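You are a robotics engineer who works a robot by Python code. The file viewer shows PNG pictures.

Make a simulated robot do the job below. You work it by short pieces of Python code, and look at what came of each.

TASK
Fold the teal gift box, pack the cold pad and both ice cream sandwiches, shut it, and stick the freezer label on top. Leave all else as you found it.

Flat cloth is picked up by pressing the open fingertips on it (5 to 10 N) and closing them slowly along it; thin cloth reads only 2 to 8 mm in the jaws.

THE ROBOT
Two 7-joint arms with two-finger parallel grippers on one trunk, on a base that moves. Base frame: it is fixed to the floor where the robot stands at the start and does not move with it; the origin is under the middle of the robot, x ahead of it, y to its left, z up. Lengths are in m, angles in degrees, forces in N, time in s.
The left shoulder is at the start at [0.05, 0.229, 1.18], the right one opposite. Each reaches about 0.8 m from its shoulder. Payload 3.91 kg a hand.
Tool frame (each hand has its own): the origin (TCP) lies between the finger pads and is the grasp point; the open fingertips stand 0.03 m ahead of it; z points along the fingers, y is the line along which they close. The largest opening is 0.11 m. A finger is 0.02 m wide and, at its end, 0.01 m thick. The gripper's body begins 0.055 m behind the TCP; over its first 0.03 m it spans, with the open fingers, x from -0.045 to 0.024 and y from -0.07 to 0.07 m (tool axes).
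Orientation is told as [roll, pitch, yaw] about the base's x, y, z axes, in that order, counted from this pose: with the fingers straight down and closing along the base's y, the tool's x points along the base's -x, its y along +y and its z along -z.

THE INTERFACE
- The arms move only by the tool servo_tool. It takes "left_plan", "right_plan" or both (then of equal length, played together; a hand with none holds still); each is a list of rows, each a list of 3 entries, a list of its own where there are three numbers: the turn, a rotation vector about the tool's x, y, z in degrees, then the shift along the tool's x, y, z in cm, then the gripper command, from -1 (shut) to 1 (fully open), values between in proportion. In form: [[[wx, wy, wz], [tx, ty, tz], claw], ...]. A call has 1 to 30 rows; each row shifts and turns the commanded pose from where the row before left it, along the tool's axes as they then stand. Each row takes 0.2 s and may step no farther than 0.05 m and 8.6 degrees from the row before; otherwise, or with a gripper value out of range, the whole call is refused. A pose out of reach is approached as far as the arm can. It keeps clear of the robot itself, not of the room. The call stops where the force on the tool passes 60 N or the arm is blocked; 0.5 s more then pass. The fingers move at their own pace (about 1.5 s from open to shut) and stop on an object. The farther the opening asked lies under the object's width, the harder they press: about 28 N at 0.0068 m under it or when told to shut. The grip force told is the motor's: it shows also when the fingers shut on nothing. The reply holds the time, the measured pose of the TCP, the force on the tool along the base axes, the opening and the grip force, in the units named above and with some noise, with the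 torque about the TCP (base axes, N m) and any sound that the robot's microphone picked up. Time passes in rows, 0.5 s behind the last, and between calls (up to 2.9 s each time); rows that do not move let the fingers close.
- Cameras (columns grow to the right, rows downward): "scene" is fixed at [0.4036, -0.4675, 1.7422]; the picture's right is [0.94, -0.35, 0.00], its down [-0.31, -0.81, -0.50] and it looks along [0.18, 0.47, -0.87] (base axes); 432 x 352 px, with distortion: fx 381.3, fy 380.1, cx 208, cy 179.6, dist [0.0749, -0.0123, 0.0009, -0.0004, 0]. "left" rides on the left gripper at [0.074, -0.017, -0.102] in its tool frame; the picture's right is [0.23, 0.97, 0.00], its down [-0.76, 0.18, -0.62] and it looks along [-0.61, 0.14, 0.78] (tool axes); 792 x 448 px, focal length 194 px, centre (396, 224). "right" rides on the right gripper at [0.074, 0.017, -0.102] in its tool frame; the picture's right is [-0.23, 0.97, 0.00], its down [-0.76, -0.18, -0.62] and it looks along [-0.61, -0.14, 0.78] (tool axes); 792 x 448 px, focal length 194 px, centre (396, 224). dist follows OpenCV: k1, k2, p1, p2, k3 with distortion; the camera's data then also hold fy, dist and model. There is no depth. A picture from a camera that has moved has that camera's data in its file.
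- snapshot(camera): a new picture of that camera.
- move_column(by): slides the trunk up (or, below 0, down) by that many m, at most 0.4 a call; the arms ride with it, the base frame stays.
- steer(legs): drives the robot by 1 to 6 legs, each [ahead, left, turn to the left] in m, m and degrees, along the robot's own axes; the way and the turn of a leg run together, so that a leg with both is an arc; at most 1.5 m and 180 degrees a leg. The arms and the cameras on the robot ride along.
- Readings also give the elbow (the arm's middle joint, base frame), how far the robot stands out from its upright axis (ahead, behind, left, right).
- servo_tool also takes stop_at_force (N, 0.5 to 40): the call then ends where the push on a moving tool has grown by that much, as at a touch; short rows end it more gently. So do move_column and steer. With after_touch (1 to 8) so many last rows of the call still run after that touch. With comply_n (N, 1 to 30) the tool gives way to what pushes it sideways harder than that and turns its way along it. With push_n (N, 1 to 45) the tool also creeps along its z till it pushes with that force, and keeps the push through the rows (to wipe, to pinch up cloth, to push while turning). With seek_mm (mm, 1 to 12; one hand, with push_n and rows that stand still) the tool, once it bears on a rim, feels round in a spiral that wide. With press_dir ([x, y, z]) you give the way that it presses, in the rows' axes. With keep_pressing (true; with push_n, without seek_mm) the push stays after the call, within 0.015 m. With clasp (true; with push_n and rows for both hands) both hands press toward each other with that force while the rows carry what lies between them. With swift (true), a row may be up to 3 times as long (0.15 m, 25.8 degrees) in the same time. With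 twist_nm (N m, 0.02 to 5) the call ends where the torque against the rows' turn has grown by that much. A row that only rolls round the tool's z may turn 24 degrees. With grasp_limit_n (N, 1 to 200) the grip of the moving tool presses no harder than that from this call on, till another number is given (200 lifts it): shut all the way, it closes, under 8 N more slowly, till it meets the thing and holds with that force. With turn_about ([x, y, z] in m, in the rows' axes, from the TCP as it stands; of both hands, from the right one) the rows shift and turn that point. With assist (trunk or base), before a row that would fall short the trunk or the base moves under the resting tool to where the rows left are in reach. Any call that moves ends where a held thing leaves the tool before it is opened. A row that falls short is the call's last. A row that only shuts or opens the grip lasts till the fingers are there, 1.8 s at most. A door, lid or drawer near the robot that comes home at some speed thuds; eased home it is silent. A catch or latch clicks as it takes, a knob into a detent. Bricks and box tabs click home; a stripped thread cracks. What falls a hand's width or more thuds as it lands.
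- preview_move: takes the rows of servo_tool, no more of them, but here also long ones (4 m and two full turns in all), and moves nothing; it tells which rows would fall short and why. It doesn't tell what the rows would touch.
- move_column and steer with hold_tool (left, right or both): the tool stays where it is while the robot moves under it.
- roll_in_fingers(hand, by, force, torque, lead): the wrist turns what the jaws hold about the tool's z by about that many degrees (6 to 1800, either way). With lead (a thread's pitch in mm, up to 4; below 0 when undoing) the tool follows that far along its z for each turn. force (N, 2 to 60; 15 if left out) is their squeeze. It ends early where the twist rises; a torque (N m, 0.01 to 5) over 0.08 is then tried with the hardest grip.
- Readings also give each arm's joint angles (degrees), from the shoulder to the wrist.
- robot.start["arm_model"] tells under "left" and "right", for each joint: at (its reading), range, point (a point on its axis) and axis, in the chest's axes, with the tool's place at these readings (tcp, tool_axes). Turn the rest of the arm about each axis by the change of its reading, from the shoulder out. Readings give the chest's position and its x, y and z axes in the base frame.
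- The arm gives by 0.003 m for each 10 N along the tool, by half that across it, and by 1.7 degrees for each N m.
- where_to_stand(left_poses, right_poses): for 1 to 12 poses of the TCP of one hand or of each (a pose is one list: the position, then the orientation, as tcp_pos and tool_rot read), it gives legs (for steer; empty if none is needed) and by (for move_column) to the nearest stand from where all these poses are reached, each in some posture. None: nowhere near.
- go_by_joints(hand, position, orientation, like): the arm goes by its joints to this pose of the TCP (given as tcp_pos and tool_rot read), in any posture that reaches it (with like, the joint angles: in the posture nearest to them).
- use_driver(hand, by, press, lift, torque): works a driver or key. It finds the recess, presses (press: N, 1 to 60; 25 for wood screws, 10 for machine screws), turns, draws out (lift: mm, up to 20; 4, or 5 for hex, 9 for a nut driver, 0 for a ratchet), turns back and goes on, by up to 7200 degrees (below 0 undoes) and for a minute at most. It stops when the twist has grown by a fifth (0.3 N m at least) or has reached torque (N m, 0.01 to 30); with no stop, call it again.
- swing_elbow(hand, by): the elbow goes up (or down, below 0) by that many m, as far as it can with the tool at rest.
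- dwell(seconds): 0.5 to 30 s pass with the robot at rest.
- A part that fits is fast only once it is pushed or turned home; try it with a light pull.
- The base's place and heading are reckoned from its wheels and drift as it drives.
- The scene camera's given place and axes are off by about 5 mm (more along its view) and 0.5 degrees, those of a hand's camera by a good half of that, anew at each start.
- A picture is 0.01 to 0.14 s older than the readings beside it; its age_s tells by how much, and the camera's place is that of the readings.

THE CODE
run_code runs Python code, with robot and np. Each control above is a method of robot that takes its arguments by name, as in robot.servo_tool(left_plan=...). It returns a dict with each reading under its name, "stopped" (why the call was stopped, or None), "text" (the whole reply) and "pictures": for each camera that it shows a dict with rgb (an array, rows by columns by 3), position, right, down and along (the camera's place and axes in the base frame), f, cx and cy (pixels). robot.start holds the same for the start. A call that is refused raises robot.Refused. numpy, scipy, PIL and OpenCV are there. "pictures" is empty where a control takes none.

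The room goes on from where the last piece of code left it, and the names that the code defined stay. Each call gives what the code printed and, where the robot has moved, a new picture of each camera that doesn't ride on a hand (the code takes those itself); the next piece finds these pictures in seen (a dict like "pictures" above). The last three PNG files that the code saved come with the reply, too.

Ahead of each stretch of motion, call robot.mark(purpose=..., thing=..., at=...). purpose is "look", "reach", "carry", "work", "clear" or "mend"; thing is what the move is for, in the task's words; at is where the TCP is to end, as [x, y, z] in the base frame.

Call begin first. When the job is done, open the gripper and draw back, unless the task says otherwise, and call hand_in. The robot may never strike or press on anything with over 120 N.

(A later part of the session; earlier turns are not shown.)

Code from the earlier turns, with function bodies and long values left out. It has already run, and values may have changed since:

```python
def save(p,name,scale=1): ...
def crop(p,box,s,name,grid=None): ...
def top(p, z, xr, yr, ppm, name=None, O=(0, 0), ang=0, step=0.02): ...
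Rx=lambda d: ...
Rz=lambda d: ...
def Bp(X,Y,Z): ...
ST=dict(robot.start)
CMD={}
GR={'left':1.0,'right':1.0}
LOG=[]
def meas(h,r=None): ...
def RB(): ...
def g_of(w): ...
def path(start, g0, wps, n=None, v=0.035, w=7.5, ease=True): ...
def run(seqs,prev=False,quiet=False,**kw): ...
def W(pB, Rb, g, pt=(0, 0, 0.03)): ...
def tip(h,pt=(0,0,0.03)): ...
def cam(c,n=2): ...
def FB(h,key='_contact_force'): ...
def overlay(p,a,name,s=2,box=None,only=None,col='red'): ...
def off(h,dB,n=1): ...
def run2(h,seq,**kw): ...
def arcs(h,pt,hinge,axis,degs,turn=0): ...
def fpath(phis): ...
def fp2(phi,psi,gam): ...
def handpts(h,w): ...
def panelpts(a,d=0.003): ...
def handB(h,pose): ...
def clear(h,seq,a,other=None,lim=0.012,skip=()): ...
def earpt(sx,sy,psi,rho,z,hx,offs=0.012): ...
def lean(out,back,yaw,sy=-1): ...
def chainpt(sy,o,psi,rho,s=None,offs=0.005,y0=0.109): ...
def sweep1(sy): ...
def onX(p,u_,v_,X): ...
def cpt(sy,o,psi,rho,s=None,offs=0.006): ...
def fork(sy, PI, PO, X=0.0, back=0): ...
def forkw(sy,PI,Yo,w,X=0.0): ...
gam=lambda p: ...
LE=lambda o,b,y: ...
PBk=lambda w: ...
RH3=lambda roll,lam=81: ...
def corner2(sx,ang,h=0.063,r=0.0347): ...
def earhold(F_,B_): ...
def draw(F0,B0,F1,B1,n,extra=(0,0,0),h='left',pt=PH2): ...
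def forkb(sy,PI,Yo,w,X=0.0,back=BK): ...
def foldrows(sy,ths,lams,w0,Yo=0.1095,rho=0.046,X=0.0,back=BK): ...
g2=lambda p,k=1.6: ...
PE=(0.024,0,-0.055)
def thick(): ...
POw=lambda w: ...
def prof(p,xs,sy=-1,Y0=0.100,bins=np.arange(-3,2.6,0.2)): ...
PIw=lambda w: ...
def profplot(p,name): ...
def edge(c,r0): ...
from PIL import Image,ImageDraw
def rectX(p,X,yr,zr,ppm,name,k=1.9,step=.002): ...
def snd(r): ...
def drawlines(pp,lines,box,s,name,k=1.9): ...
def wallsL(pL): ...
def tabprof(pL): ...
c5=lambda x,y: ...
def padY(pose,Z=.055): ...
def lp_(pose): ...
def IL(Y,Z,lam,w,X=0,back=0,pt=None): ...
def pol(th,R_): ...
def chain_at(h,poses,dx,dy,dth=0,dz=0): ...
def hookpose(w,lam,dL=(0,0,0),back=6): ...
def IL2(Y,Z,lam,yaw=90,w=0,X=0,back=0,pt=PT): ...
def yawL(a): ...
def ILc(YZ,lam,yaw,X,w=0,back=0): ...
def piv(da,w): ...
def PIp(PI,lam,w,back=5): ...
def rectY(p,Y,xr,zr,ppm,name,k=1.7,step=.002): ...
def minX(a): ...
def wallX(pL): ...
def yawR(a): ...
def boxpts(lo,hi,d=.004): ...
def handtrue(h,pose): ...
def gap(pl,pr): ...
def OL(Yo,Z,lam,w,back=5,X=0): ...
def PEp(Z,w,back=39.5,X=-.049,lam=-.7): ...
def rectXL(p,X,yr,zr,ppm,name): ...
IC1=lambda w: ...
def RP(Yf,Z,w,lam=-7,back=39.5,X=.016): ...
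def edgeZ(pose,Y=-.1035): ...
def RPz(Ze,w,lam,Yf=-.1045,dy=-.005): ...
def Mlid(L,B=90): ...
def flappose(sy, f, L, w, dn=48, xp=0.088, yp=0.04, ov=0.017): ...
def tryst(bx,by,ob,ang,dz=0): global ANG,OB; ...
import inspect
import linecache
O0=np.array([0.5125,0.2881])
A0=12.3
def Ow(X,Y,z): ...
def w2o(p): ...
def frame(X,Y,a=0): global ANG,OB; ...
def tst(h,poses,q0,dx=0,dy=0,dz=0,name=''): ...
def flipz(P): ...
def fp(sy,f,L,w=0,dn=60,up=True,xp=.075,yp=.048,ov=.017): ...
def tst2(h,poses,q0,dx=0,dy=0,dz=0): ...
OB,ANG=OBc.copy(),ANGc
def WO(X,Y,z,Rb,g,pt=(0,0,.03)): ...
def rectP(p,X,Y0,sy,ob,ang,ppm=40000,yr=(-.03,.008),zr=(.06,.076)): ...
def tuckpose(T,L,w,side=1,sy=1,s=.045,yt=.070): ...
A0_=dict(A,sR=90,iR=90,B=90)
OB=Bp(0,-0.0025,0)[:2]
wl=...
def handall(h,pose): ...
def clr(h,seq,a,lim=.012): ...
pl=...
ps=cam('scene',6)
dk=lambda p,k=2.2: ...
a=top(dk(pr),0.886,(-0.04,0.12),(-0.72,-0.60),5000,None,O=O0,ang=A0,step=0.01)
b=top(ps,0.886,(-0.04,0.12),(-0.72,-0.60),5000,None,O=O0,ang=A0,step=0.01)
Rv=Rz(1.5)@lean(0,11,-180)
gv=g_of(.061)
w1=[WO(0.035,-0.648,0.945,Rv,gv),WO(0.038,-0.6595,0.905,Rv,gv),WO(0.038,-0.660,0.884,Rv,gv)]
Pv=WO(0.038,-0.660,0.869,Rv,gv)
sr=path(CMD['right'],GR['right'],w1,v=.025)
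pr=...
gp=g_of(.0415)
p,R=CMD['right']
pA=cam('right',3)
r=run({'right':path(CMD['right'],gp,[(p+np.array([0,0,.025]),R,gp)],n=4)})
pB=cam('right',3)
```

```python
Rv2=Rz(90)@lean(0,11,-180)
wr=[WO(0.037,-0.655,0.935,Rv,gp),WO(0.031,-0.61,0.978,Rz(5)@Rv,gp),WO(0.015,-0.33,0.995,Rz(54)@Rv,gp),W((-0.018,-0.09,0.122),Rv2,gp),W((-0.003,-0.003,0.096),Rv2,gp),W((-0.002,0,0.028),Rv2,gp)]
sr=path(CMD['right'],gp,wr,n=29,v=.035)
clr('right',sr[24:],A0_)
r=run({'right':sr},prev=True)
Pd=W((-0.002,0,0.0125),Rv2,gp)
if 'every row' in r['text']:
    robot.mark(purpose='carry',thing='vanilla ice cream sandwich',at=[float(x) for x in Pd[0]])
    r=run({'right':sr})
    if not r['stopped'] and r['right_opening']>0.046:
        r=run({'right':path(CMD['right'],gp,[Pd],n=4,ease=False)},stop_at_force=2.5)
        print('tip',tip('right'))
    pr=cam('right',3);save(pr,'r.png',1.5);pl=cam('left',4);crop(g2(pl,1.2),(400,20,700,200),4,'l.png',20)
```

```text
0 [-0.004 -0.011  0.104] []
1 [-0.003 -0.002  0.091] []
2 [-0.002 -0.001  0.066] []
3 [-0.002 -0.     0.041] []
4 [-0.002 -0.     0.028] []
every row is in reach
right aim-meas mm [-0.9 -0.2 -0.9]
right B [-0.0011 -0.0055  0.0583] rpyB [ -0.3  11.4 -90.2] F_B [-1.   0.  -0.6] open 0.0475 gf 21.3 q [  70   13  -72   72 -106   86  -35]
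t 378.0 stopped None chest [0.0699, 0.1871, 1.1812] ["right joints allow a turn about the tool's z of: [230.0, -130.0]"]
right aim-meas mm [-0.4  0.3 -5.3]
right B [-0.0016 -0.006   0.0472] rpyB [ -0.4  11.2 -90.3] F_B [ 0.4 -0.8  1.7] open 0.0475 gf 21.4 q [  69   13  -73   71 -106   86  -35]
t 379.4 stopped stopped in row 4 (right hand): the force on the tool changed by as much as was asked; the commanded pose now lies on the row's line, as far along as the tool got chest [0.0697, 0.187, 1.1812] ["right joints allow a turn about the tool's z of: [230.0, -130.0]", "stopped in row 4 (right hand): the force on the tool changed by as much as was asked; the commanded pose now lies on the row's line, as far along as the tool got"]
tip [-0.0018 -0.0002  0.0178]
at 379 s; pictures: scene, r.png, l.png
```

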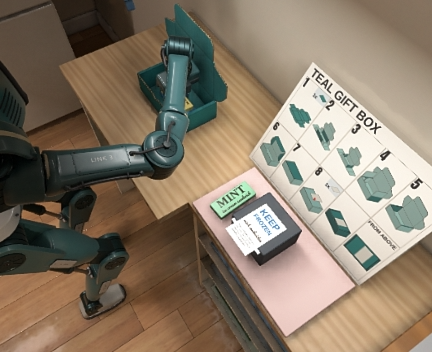

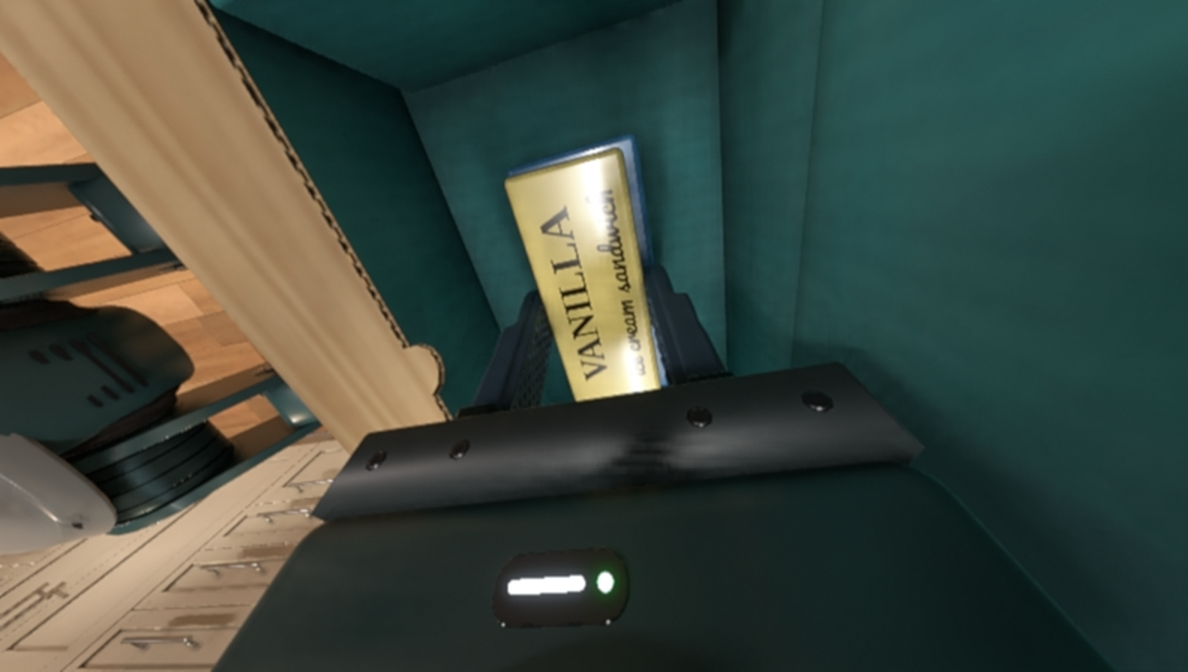

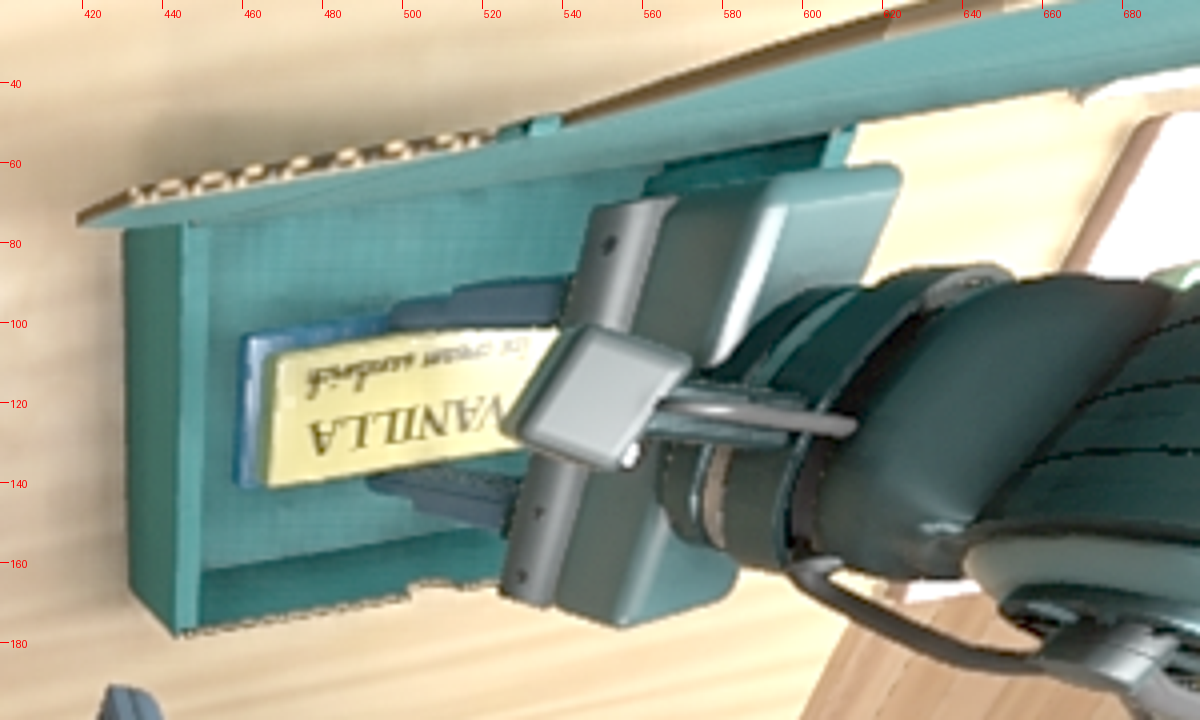

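```python
Rm=Rz(3.8)@lean(-1,10,-180);gv=g_of(.059)
p,R=CMD['right'];p=p+np.array([0,0,.0008])
wr=[W((-0.004,-0.002,0.07),Rv2,gv),W((-0.016,-0.06,0.112),Rz(-5)@Rv2,gv),WO(0.02,-0.25,0.975,Rz(25)@Rm,gv),WO(0.019,-0.365,0.93,Rm,gv),WO(0.019,-0.3760,0.886,Rm,gv)]
sr=[(p,R,gv)]*2+path((p,R),gv,wr,n=21,v=.035)
clr('right',sr[2:14],A0_)
for i in range(15,23): print(i,w2o(sr[i][0]+sr[i][1]@[0,0,.03]).round(3))
r=run({'right':sr},prev=True)
Pv=WO(0.019,-0.3762,0.8695,Rm,gv)
if 'every row' in r['text']:
    robot.mark(purpose='reach',thing='mint ice cream sandwich',at=[float(x) for x in Pv[0]])
    r=run({'right':sr})
    pr=cam('right',4);top(dk(pr,1.5),0.884,(-0.05,0.10),(-0.45,-0.32),5500,'a.png',O=O0,ang=A0,step=0.01)
    p,R=meas('right');print([w2o(p+R@[0,s*.0295,.03]).round(4) for s in(1,-1)])
```

```text
0 [-0.002 -0.     0.03 ] []
1 [-0.003 -0.001  0.053] []
2 [-0.004 -0.004  0.077] []
3 [-0.009 -0.026  0.099] []
4 [-0.015 -0.055  0.111] []
5 [-0.019 -0.077  0.112] []
6 [-0.023 -0.097  0.113] []
7 [-0.027 -0.116  0.113] []
8 [-0.032 -0.135  0.114] []
9 [-0.036 -0.154  0.114] []
10 [-0.04  -0.173  0.114] []
11 [-0.044 -0.193  0.114] []
15 [ 0.021 -0.243  0.975]
16 [ 0.018 -0.268  0.973]
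17 [ 0.017 -0.3    0.966]
18 [ 0.018 -0.332  0.954]
19 [ 0.019 -0.357  0.939]
20 [ 0.019 -0.37   0.92 ]
21 [ 0.019 -0.375  0.897]
22 [ 0.019 -0.376  0.886]
every row is in reach
right aim-meas mm [-1.6 -0.  -0.1]
right B [-0.0596 -0.3683  0.0551] rpyB [   0.9    9.9 -175.5] F_B [-0.6  0.1  0.8] open 0.0593 gf 0.2 q [  56   68  -61  102 -108   80   27]
t 384.7 stopped None chest [0.0698, 0.187, 1.1812] ["right joints allow a turn about the tool's z of: [170.0, -200.0]"]
[array([ 0.0228, -0.4053,  0.8865]), array([ 0.0183, -0.3465,  0.8856])]
at 385 s; pictures: scene, a.png
```

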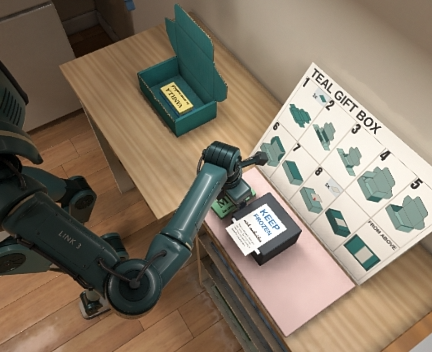

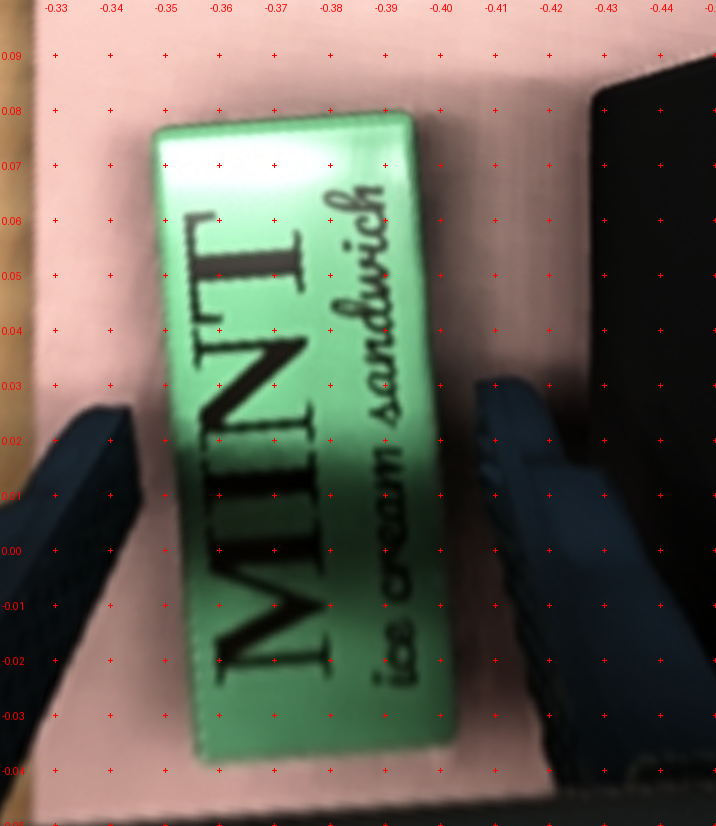

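```python
Pv=WO(0.019,-0.3755,0.8695,Rm,gv)
r=run({'right':path(CMD['right'],gv,[Pv],n=5,ease=False)},stop_at_force=4)
p,R=meas('right');zt=w2o(p+R@[0,0,.03]);print('tip',zt.round(4),ST['right_torque'])
gp=g_of(.0415);p,R=CMD['right']
if zt[2]<0.875:
    r=run({'right':[(p,R,gp)]})
    Rm2=Rz(90-3.8)@Rm
    wr=[(p+np.array([0,0,.02]),R,gp),WO(0.019,-0.36,0.935,Rm,gp),WO(0.022,-0.27,0.975,Rz(22)@Rm,gp),W((-0.018,-0.075,0.118),Rm2,gp),W((-0.003,-0.003,0.098),Rm2,gp),W((-0.002,0,0.042),Rm2,gp)]
    s0=path(CMD['right'],gp,wr[:1],n=3,ease=False);sr=s0+path(s0[-1][:2],gp,wr[1:],n=22,v=.03)
    sl=path(CMD['left'],GR['left'],wl[3:],n=25,v=.02)
    print([gap(a,b) for a,b in zip(sl[14::2],sr[14::2])]);clr('right',sr[10:],A0_);clr('left',sl[::4],A0_)
    r=run({'left':sl,'right':sr},prev=True)
```

```text
right aim-meas mm [-2.3 -0.1 -5.9]
right B [-0.059  -0.3677  0.0444] rpyB [   0.9    9.9 -175.5] F_B [-0.3  0.5  0.7] open 0.0593 gf 0.0 q [  54   67  -62  101 -109   79   27]
t 386.5 stopped stopped in row 5 (right hand): the force on the tool changed by as much as was asked; the commanded pose now lies on the row's line, as far along as the tool got chest [0.0697, 0.1871, 1.1811] ["right joints allow a turn about the tool's z of: [150.0, -200.0]", "stopped in row 5 (right hand): the force on the tool changed by as much as was asked; the commanded pose now lies on the row's line, as far along as the tool got"]
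tip [ 0.0212 -0.3753  0.8754] [0.05, 0.08, 0.04]
at 386 s; pictures: scene
```

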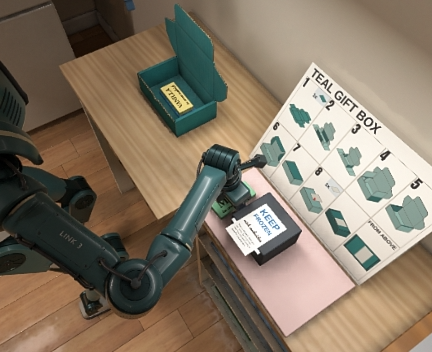

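```python
p,R=CMD['right']
r=run({'right':[(p,R,gp)]})
Rm2=Rz(90-3.8)@Rm
wr=[(p+np.array([0,0,.02]),R,gp),WO(0.020,-0.36,0.935,Rm,gp),WO(0.022,-0.27,0.975,Rz(22)@Rm,gp),W((-0.018,-0.075,0.118),Rm2,gp),W((-0.003,-0.003,0.098),Rm2,gp),W((-0.002,0,0.042),Rm2,gp)]
s0=path(CMD['right'],gp,wr[:1],n=3,ease=False);sr=s0+path(s0[-1][:2],gp,wr[1:],n=22,v=.03)
sl=path(CMD['left'],GR['left'],wl[3:],n=25,v=.02)
print([gap(a,b) for a,b in zip(sl[14::2],sr[14::2])]);clr('right',sr[10:],A0_);clr('left',sl[::4],A0_)
r=run({'left':sl,'right':sr},prev=True)
```

```text
right aim-meas mm [2.7 0.6 2.4]
right B [-0.0617 -0.3684  0.042 ] rpyB [   0.9    9.9 -176. ] F_B [ 0.2  0.6 -0.5] open 0.0471 gf 21.8 q [  54   67  -62  101 -109   79   28]
t 387.4 stopped None chest [0.0698, 0.187, 1.1812] ["right joints allow a turn about the tool's z of: [150.0, -200.0]"]
[0.2605, 0.2217, 0.1663, 0.0929, 0.0645, 0.0605]
0 [-0.046 -0.226  0.116] []
1 [-0.042 -0.208  0.116] []
2 [-0.039 -0.189  0.117] []
3 [-0.036 -0.172  0.117] []
4 [-0.032 -0.154  0.117] []
5 [-0.029 -0.136  0.118] []
6 [-0.026 -0.117  0.118] []
7 [-0.022 -0.097  0.118] []
8 [-0.018 -0.076  0.118] []
9 [-0.012 -0.048  0.115] []
10 [-0.006 -0.018  0.108] []
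11 [-0.003 -0.003  0.097] []
12 [-0.002 -0.001  0.077] []
13 [-0.002 -0.     0.054] []
14 [-0.002 -0.     0.042] []
0 [-0.009  0.2    0.216] []
1 [0.001 0.2   0.226] []
2 [0.014 0.196 0.234] []
3 [0.029 0.189 0.238] []
4 [0.045 0.179 0.242] []
5 [0.056 0.151 0.244] []
6 [0.066 0.125 0.243] []
every row is in reach
at 387 s; pictures: scene
```

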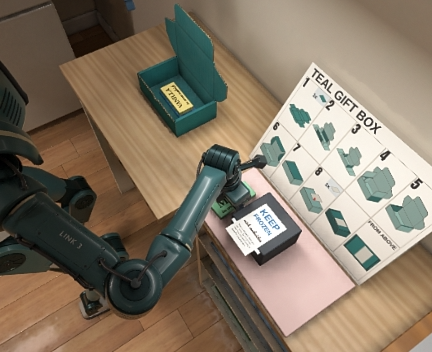

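```python
Pd=W((-0.002,0,0.026),Rm2,gp)
robot.mark(purpose='carry',thing='mint ice cream sandwich',at=[float(x) for x in Pd[0]])
r=run({'left':sl,'right':sr})
if not r['stopped'] and r['right_opening']>0.046:
    r=run({'right':path(CMD['right'],gp,[Pd],n=4,ease=False)},stop_at_force=2.5)
    print('tip',tip('right'))
pr=cam('right',3);save(pr,'r.png',1.5);pl=cam('left',4);overlay(g2(pl,1.2),A0_,'l.png',s=2,only=('L','T','fL','oL','B'))
```

```text
left aim-meas mm [ 1.4  2.4 -1.1]
right aim-meas mm [-0.   1.3  2.8]
left B [0.0649 0.1526 0.2443] rpyB [  39.3  -89.8 -129.4] F_B [-0.7  0.6 -0.9] open 0.036 gf 0.1 q [ 64  33 -49  56 -34  78  98]
right B [-0.0025 -0.0065  0.0687] rpyB [  1.1   9.8 -90. ] F_B [-0.7  0.2 -0.2] open 0.0471 gf 22.0 q [  71   13  -73   74 -107   88  -33]
t 392.9 stopped None chest [0.0698, 0.1871, 1.1812] ["left joints allow a turn about the tool's z of: [280.0, -80.0]", "right joints allow a turn about the tool's z of: [230.0, -140.0]"]
right aim-meas mm [-0.   1.1 -6.7]
right B [-0.0025 -0.0063  0.0622] rpyB [  1.1   9.9 -90. ] F_B [-0.  -0.1  0.5] open 0.0471 gf 22.2 q [  71   13  -73   74 -107   87  -33]
t 394.1 stopped stopped in row 4 (right hand): the force on the tool changed by as much as was asked; the commanded pose now lies on the row's line, as far along as the tool got chest [0.0698, 0.187, 1.1812] ["right joints allow a turn about the tool's z of: [230.0, -140.0]", "stopped in row 4 (right hand): the force on the tool changed by as much as was asked; the commanded pose now lies on the row's line, as far along as the tool got"]
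tip [-0.0019 -0.0011  0.0327]
at 394 s; pictures: scene, r.png, l.png
```

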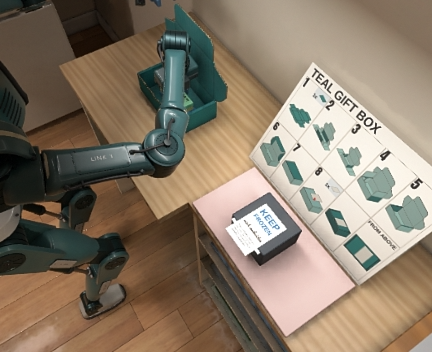

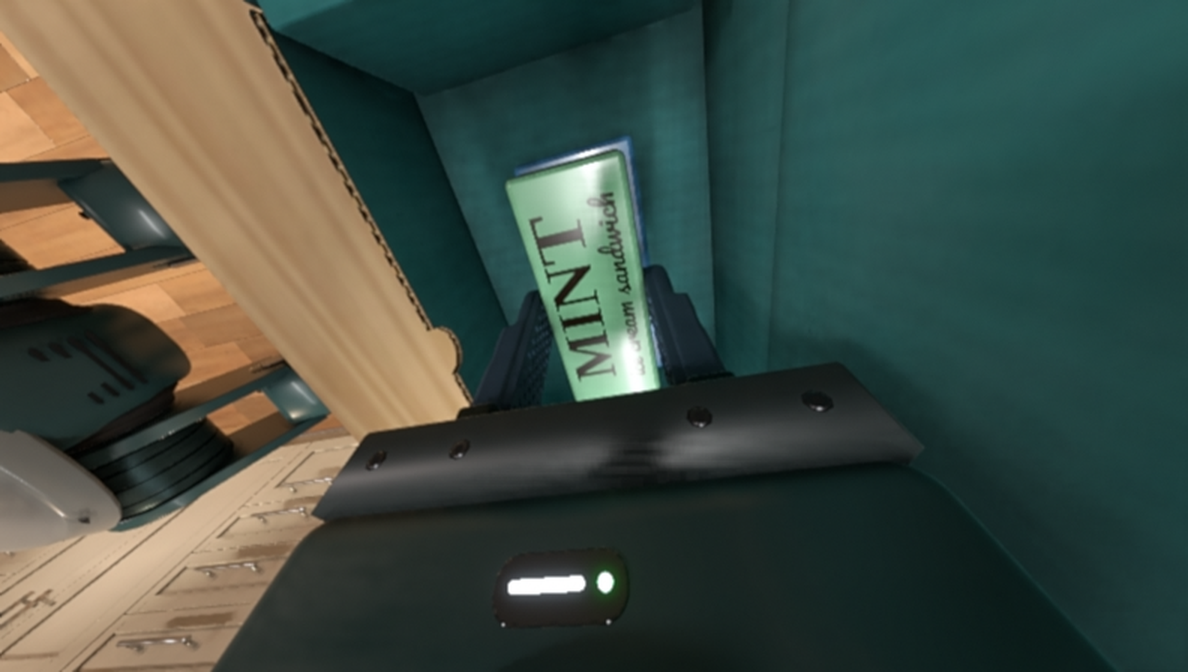

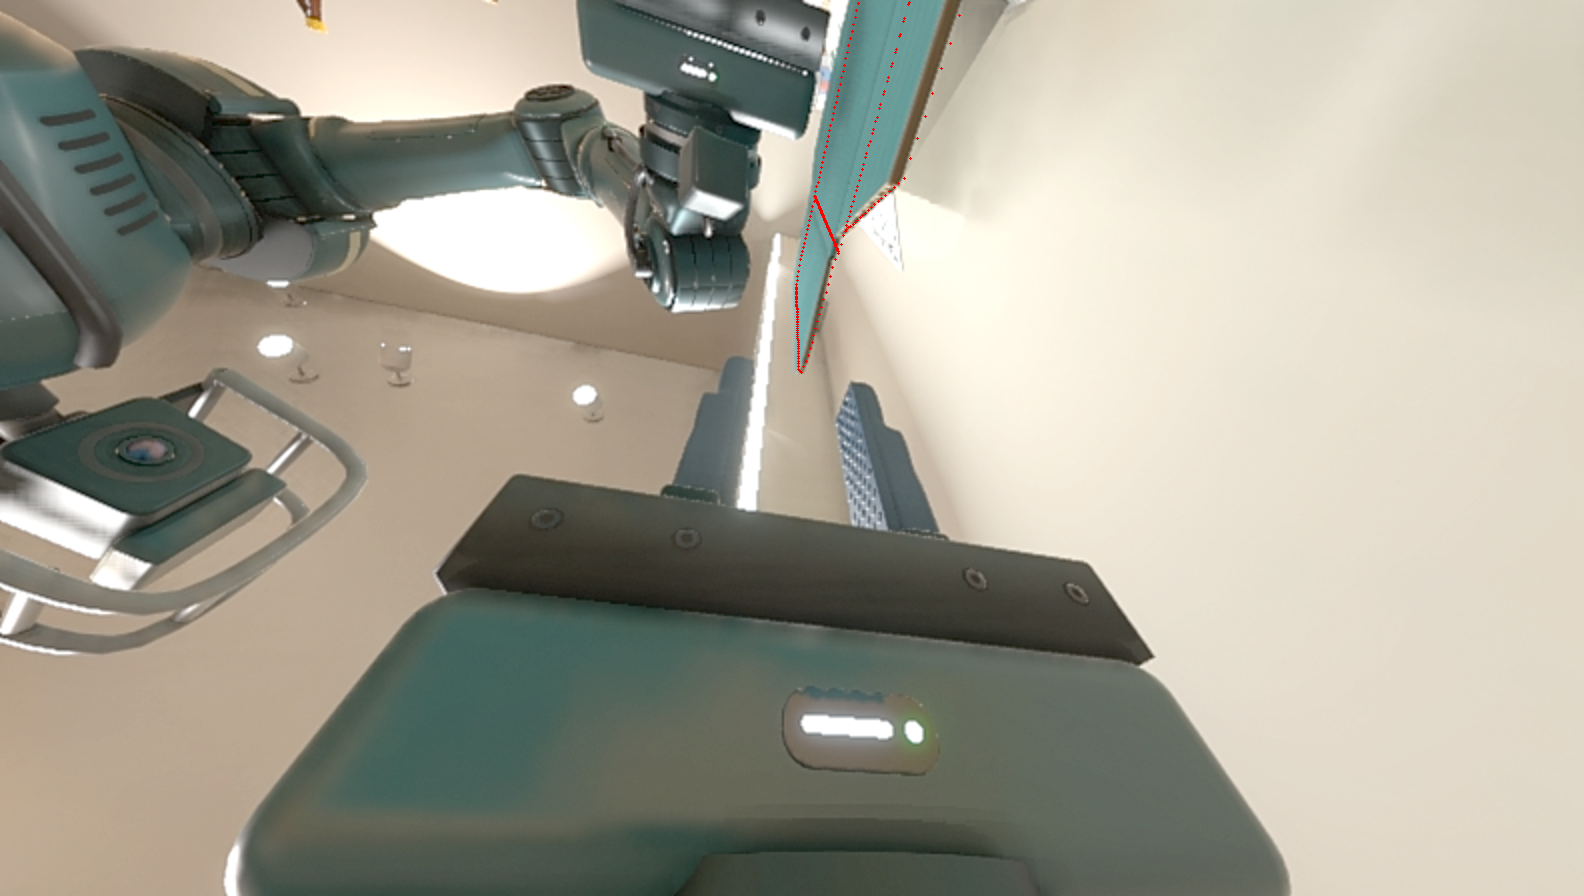

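```python
gv=g_of(.059);p,R=CMD['right'];p=p+np.array([0,0,.0008])
def NP(phi,Z,w,g=None,Y=-.1005,X=.02): return W((X,Y,Z),lean(-phi,39,0),g_of(w) if g is None else g,pt=(.01,(.0095*np.cos(np.radians(phi))+(.0705-Z)*np.sin(np.radians(phi)))/2,.03))
wr=[W((-0.005,-0.004,0.072),Rm2,gv),W((-0.005,-0.04,0.098),lean(0,14,-60),g_of(.045)),W((0.008,-0.09,0.092),lean(-14,33,-12),g_of(.033)),NP(22,.074,.03),NP(22,.0595,.03)]
sr=[(p,R,gv)]*2+path((p,R),gv,wr,v=.025)
clr('right',sr[2:],A0_);print(len(sr))
r=run({'right':sr},prev=True)
```

```text
0 [-0.003 -0.001  0.043] []
1 [-0.004 -0.003  0.063] []
2 [-0.005 -0.006  0.076] []
3 [-0.005 -0.013  0.084] []
4 [-0.005 -0.02   0.09 ] []
5 [-0.005 -0.029  0.095] []
6 [-0.005 -0.036  0.097] []
7 [-0.005 -0.043  0.098] []
8 [-0.005 -0.05   0.098] []
9 [-0.005 -0.057  0.098] []
10 [-0.004 -0.064  0.097] []
11 [-0.002 -0.071  0.096] []
12 [-0.    -0.077  0.095] []
13 [ 0.002 -0.082  0.094] []
14 [ 0.005 -0.087  0.093] []
15 [ 0.009 -0.091  0.092] []
16 [ 0.017 -0.095  0.09 ] []
17 [ 0.026 -0.1    0.085] []
18 [ 0.028 -0.103  0.077] ['f+1-sR 11', 'f+1-iR 11']
19 [ 0.028 -0.104  0.068] ['f+1-iR 9', 'f-1-oR 11', 'f-1-sR 11']
22
every row is in reach
at 394 s; pictures: scene
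```

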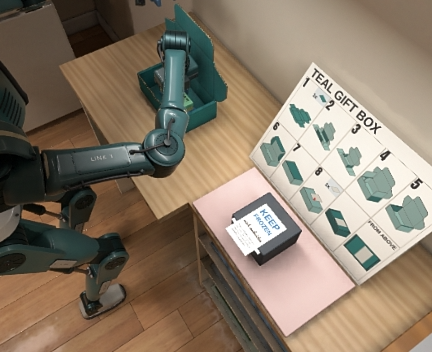

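```python
robot.mark(purpose='reach',thing='right side wall of the teal gift box (check of its tabs)',at=[float(x) for x in sr[-1][0]])
r=run({'right':sr});snd(r)
p0=cam('right',6);overlay(g2(p0,1.5),A0_,'a.png',s=2,only=('F','oR','sR','iR','B'))
Image.fromarray(rectP(p0,-.063,-.105,-1,OB,ANG,ppm=25000,yr=(-.03,.012),zr=(.058,.082))).save('b.png')
print(tip('right',(.01,.015,.03)),tip('right',(.01,-.015,.03)))
```

```text
right aim-meas mm [-0.1 -0.1 -1. ]
right B [ 0.009  -0.0953  0.0904] rpyB [-27.9 -35.5  17.2] F_B [ 0.4 -0.3  0.8] open 0.0309 gf 0.1 q [  89   21 -106  100 -136   89 -102]
t 399.2 stopped None chest [0.0698, 0.187, 1.1812] ["right joints allow a turn about the tool's z of: [300.0, -90.0]"]
[ 0.0201 -0.0927  0.0573] [ 0.0201 -0.1204  0.0687]
at 399 s; pictures: scene, a.png, b.png
```

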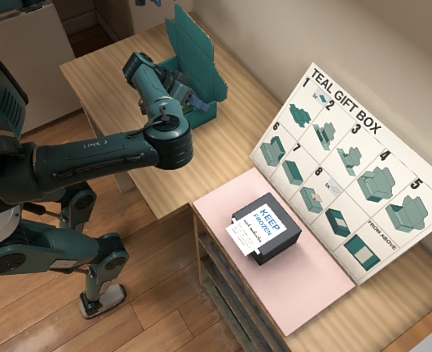

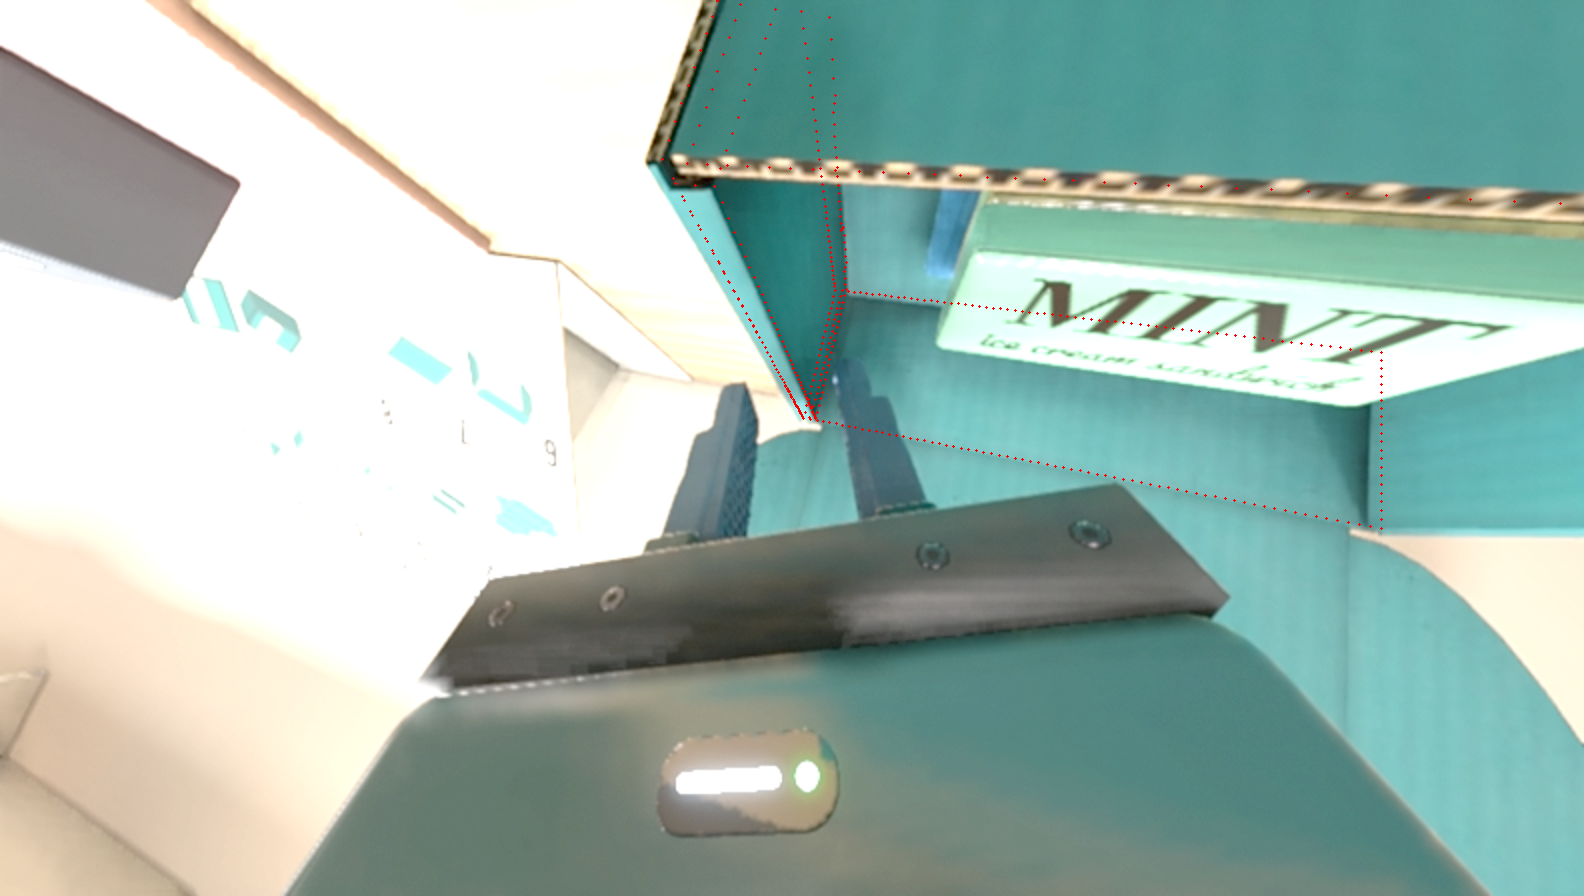

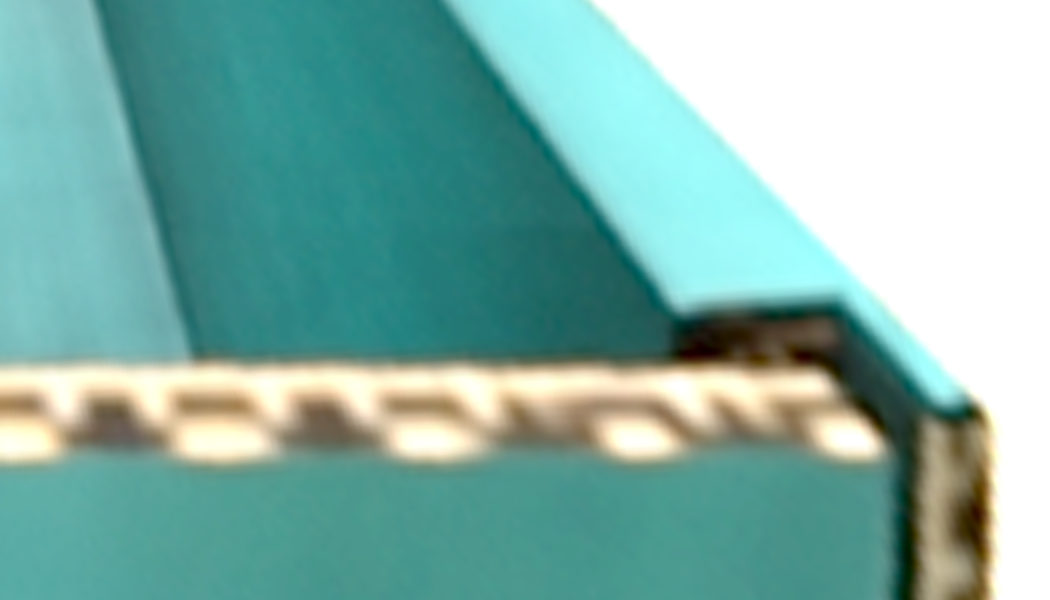

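```python
Pa=NP(22,.0575,0,g=-1,Y=-.101);Pa=(Pa[0],Pa[1],-1)
robot.mark(purpose='work',thing='right side wall of the teal gift box (light pull on the inner wall)',at=[float(x) for x in Pa[0]])
r=run({'right':[(Pa[0],Pa[1],g_of(.02)),Pa]});snd(r)
p1=cam('right',4)
piv=Bp(.02,-.1105,.069);sq=[]
for d in(3.5,7,10.5,14):
    Q=RB()@Rx(d)@RB().T;sq.append((piv+Q@(Pa[0]-piv)+RB()@[0,-.0016*d/14,-.001*d/14],Q@Pa[1],-1))
r=run({'right':sq});snd(r);print(FB('right','_torque'))
p2=cam('right',4)
Image.fromarray(np.vstack([rectP(x,-.063,-.105,-1,OB,ANG,ppm=20000,yr=(-.03,.015),zr=(.06,.08)) for x in(p0,p1,p2)])).save('b.png');save(g2(p2,1.4),'a.png',2)
```

```text
right aim-meas mm [-0.5 -0.2 -0.9]
right B [ 0.0094 -0.0961  0.0884] rpyB [-27.6 -35.6  17. ] F_B [0.7 0.2 0.3] open 0.011 gf 28.3 q [  89   21 -106  100 -136   88 -101]
t 400.0 stopped None chest [0.0697, 0.1871, 1.1812] ["right joints allow a turn about the tool's z of: [300.0, -90.0]"]
right aim-meas mm [ 0.3 -0.6 -2.7]
right B [ 0.0086 -0.1021  0.0921] rpyB [-10.4 -38.6   6.4] F_B [ 0.1 -1.9  2.8] open 0.0089 gf 28.2 q [  87   30 -102  105 -136   78  -98]
t 401.3 stopped None chest [0.0697, 0.187, 1.1812] ["right joints allow a turn about the tool's z of: [300.0, -100.0]"]
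[ 0.12 -0.03 -0.03]
at 401 s; pictures: scene, b.png, a.png
```

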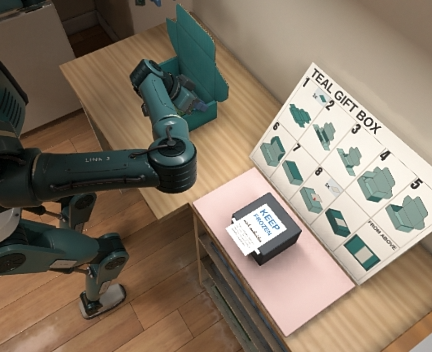

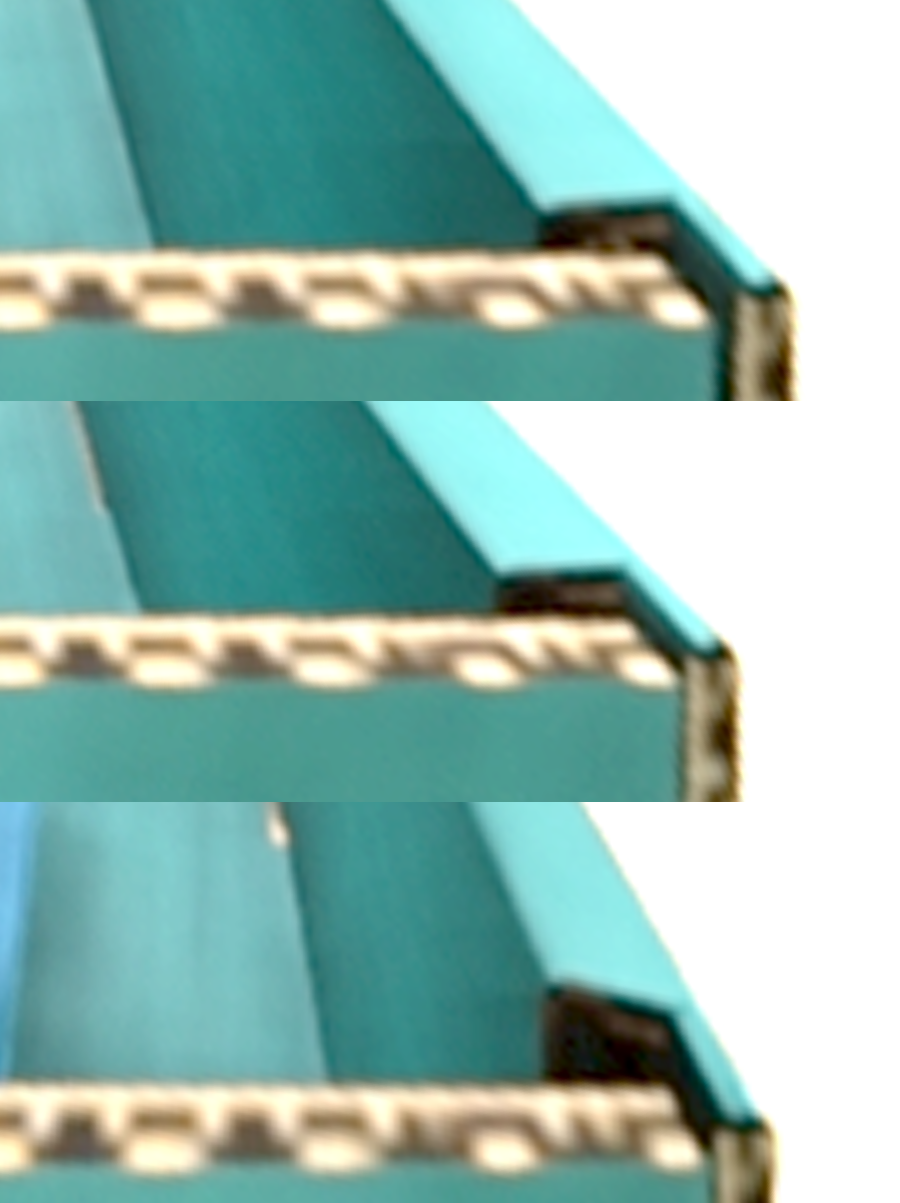

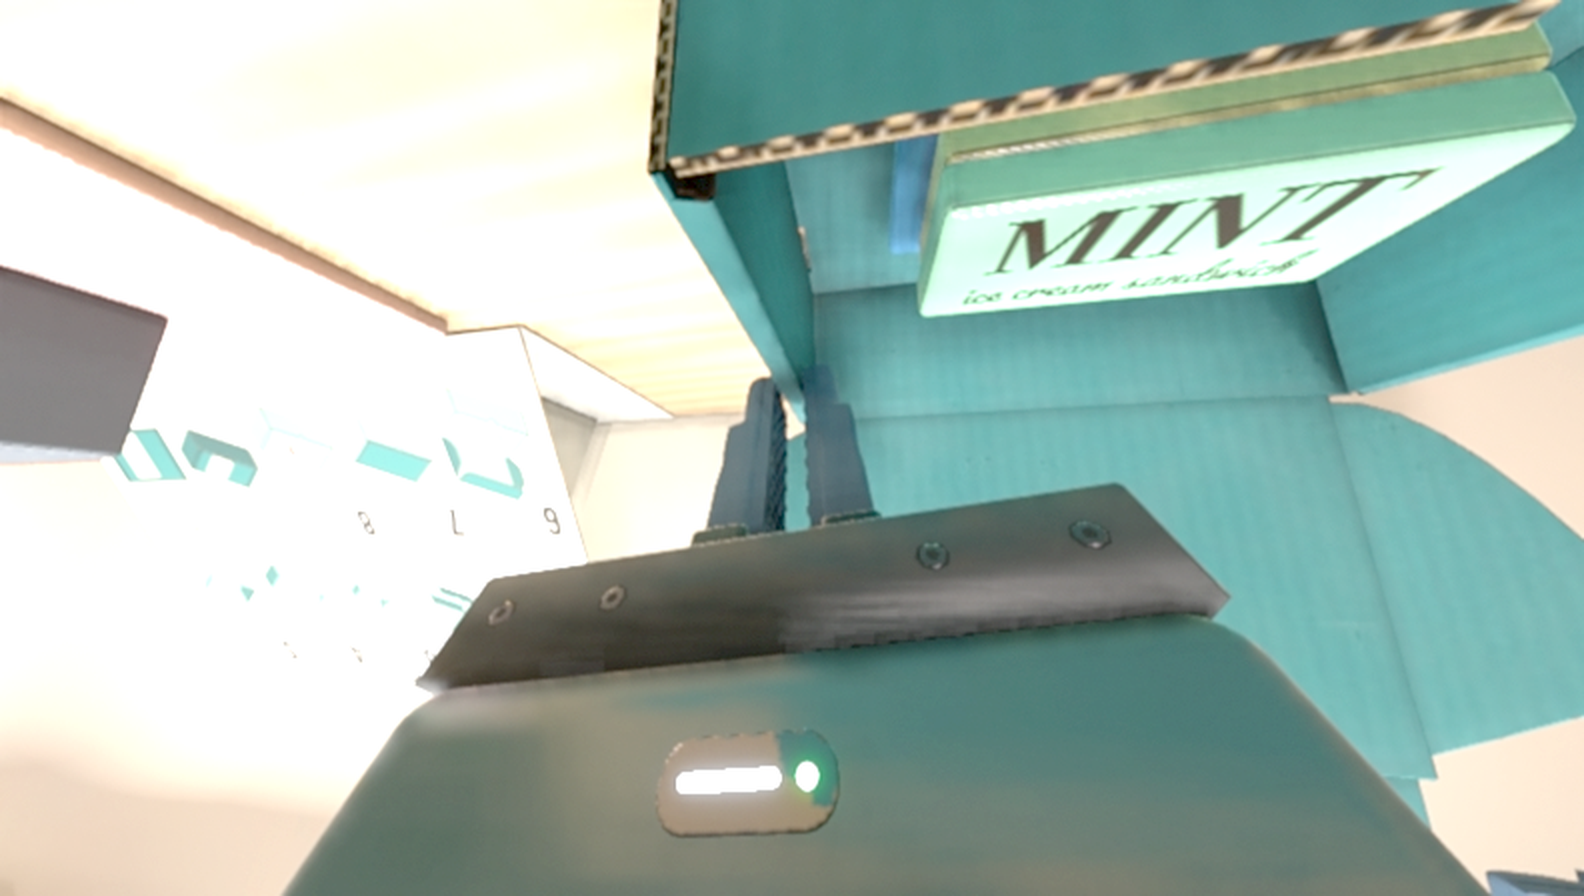

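```python
sq=[];p,R=CMD['right']
for d in(3,6,9):
    Q=RB()@Rx(d)@RB().T;sq.append((piv+Q@(p-piv)+RB()@[0,0,-.0005*d/9],Q@R,-1))
robot.mark(purpose='work',thing='right side wall of the teal gift box (lift the inner wall clear)',at=[float(x) for x in sq[-1][0]])
r=run({'right':sq});snd(r);print(FB('right','_torque'))
p3=cam('right',4)
Image.fromarray(np.vstack([rectP(x,-.063,-.105,-1,OB,ANG,ppm=20000,yr=(-.03,.015),zr=(.06,.08)) for x in(p2,p3)])).save('b.png');crop(g2(p3,1.5),(310,50,460,230),6,'a.png',10)
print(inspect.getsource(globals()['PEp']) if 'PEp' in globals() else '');print(PE);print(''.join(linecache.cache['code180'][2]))
```

```text
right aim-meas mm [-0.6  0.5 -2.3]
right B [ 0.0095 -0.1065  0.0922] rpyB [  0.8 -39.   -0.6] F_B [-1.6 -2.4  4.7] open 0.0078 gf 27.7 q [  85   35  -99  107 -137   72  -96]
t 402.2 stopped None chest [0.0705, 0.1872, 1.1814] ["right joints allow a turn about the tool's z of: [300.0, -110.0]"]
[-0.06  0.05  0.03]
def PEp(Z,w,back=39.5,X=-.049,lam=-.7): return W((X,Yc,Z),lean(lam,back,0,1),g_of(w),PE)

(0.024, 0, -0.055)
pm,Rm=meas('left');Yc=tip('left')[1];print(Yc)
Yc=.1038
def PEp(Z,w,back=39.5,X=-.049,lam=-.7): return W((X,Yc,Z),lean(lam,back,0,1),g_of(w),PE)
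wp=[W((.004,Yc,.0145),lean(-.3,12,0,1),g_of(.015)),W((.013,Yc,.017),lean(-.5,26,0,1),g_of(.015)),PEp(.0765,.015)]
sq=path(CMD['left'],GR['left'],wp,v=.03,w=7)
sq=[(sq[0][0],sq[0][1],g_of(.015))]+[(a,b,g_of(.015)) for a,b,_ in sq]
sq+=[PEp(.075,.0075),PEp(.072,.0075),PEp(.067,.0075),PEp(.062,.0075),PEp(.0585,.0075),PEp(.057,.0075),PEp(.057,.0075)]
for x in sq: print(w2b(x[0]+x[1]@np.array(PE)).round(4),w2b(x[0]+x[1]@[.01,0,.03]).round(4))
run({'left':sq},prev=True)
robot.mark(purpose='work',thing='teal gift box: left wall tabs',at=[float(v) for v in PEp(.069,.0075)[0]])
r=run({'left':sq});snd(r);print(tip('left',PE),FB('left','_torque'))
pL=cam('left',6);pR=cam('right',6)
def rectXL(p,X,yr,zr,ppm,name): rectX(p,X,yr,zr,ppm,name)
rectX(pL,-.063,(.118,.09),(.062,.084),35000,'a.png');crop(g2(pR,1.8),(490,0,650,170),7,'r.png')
at 402 s; pictures: scene, b.png, a.png
```

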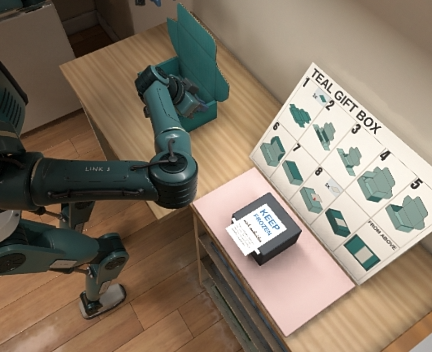

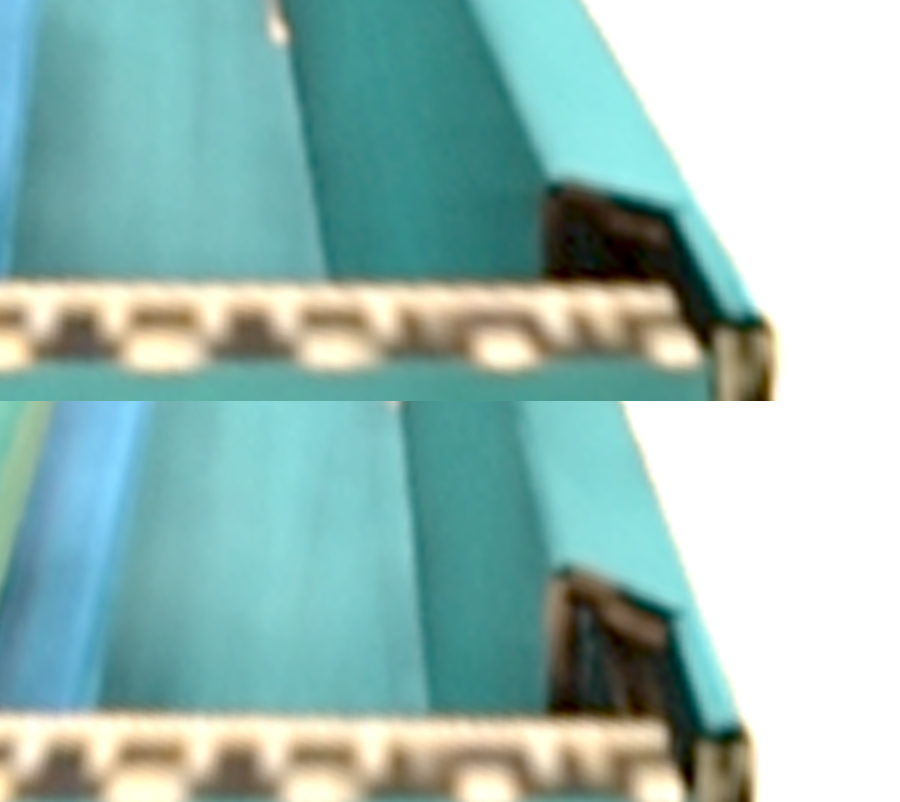

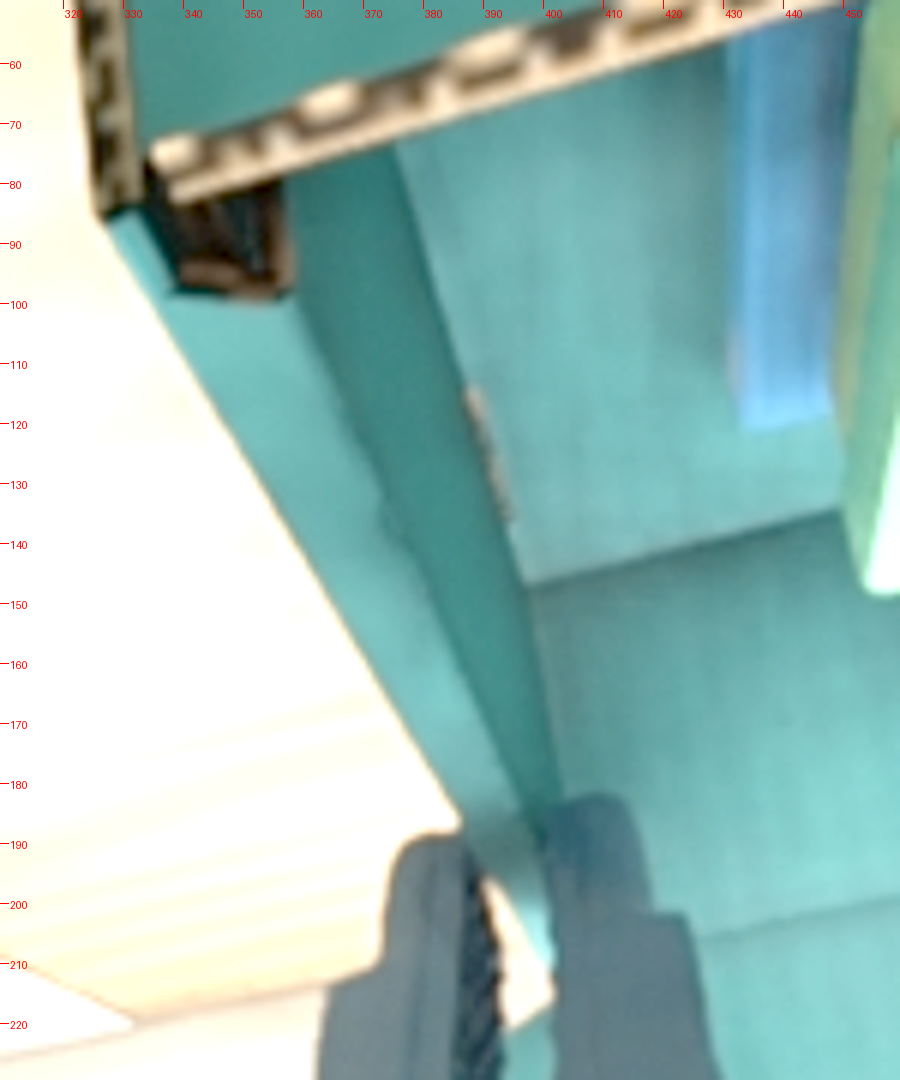

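```python
def PEr(Z,w,X=-.049): return W((X,-.1068,Z),lean(-1.0,39.3,0),g_of(w),PE)
print(tip('right',PE))
z0=tip('right',PE)[2]
sq=[(CMD['right'][0],CMD['right'][1],g_of(.008))]+[PEr(z,.0078) for z in(z0-.004,z0-.012,z0-.021,z0-.030,z0-.038,.077,.072,.067,.062,.0585,.056,.056)]
robot.mark(purpose='work',thing='right side wall of the teal gift box (press the tabs home)',at=[float(x) for x in PEr(.069,.0075)[0]])
r=run({'right':sq});snd(r);print(tip('right',PE),FB('right','_torque'))
p4=cam('right',4);save(g2(p4,1.6),'a.png',2)
```

```text
[-0.0438 -0.1067  0.1198]
right aim-meas mm [  0.1  -1.9 -12.8]
right B [ 0.0043 -0.1054  0.0414] rpyB [ -1.1 -39.2   0.4] F_B [-2.9 -0.9 24.3] open 0.0101 gf 7.3 q [  80   33 -102  104 -144   69  -93]
t 405.8 stopped None chest [0.0701, 0.1886, 1.1818] ["right joints allow a turn about the tool's z of: [290.0, -110.0]", 'heard: click, click']
  >> ['heard: click, click']
[-0.0491 -0.1047  0.0688] [ 0.09  0.74 -0.19]
at 406 s; pictures: scene, a.png
```

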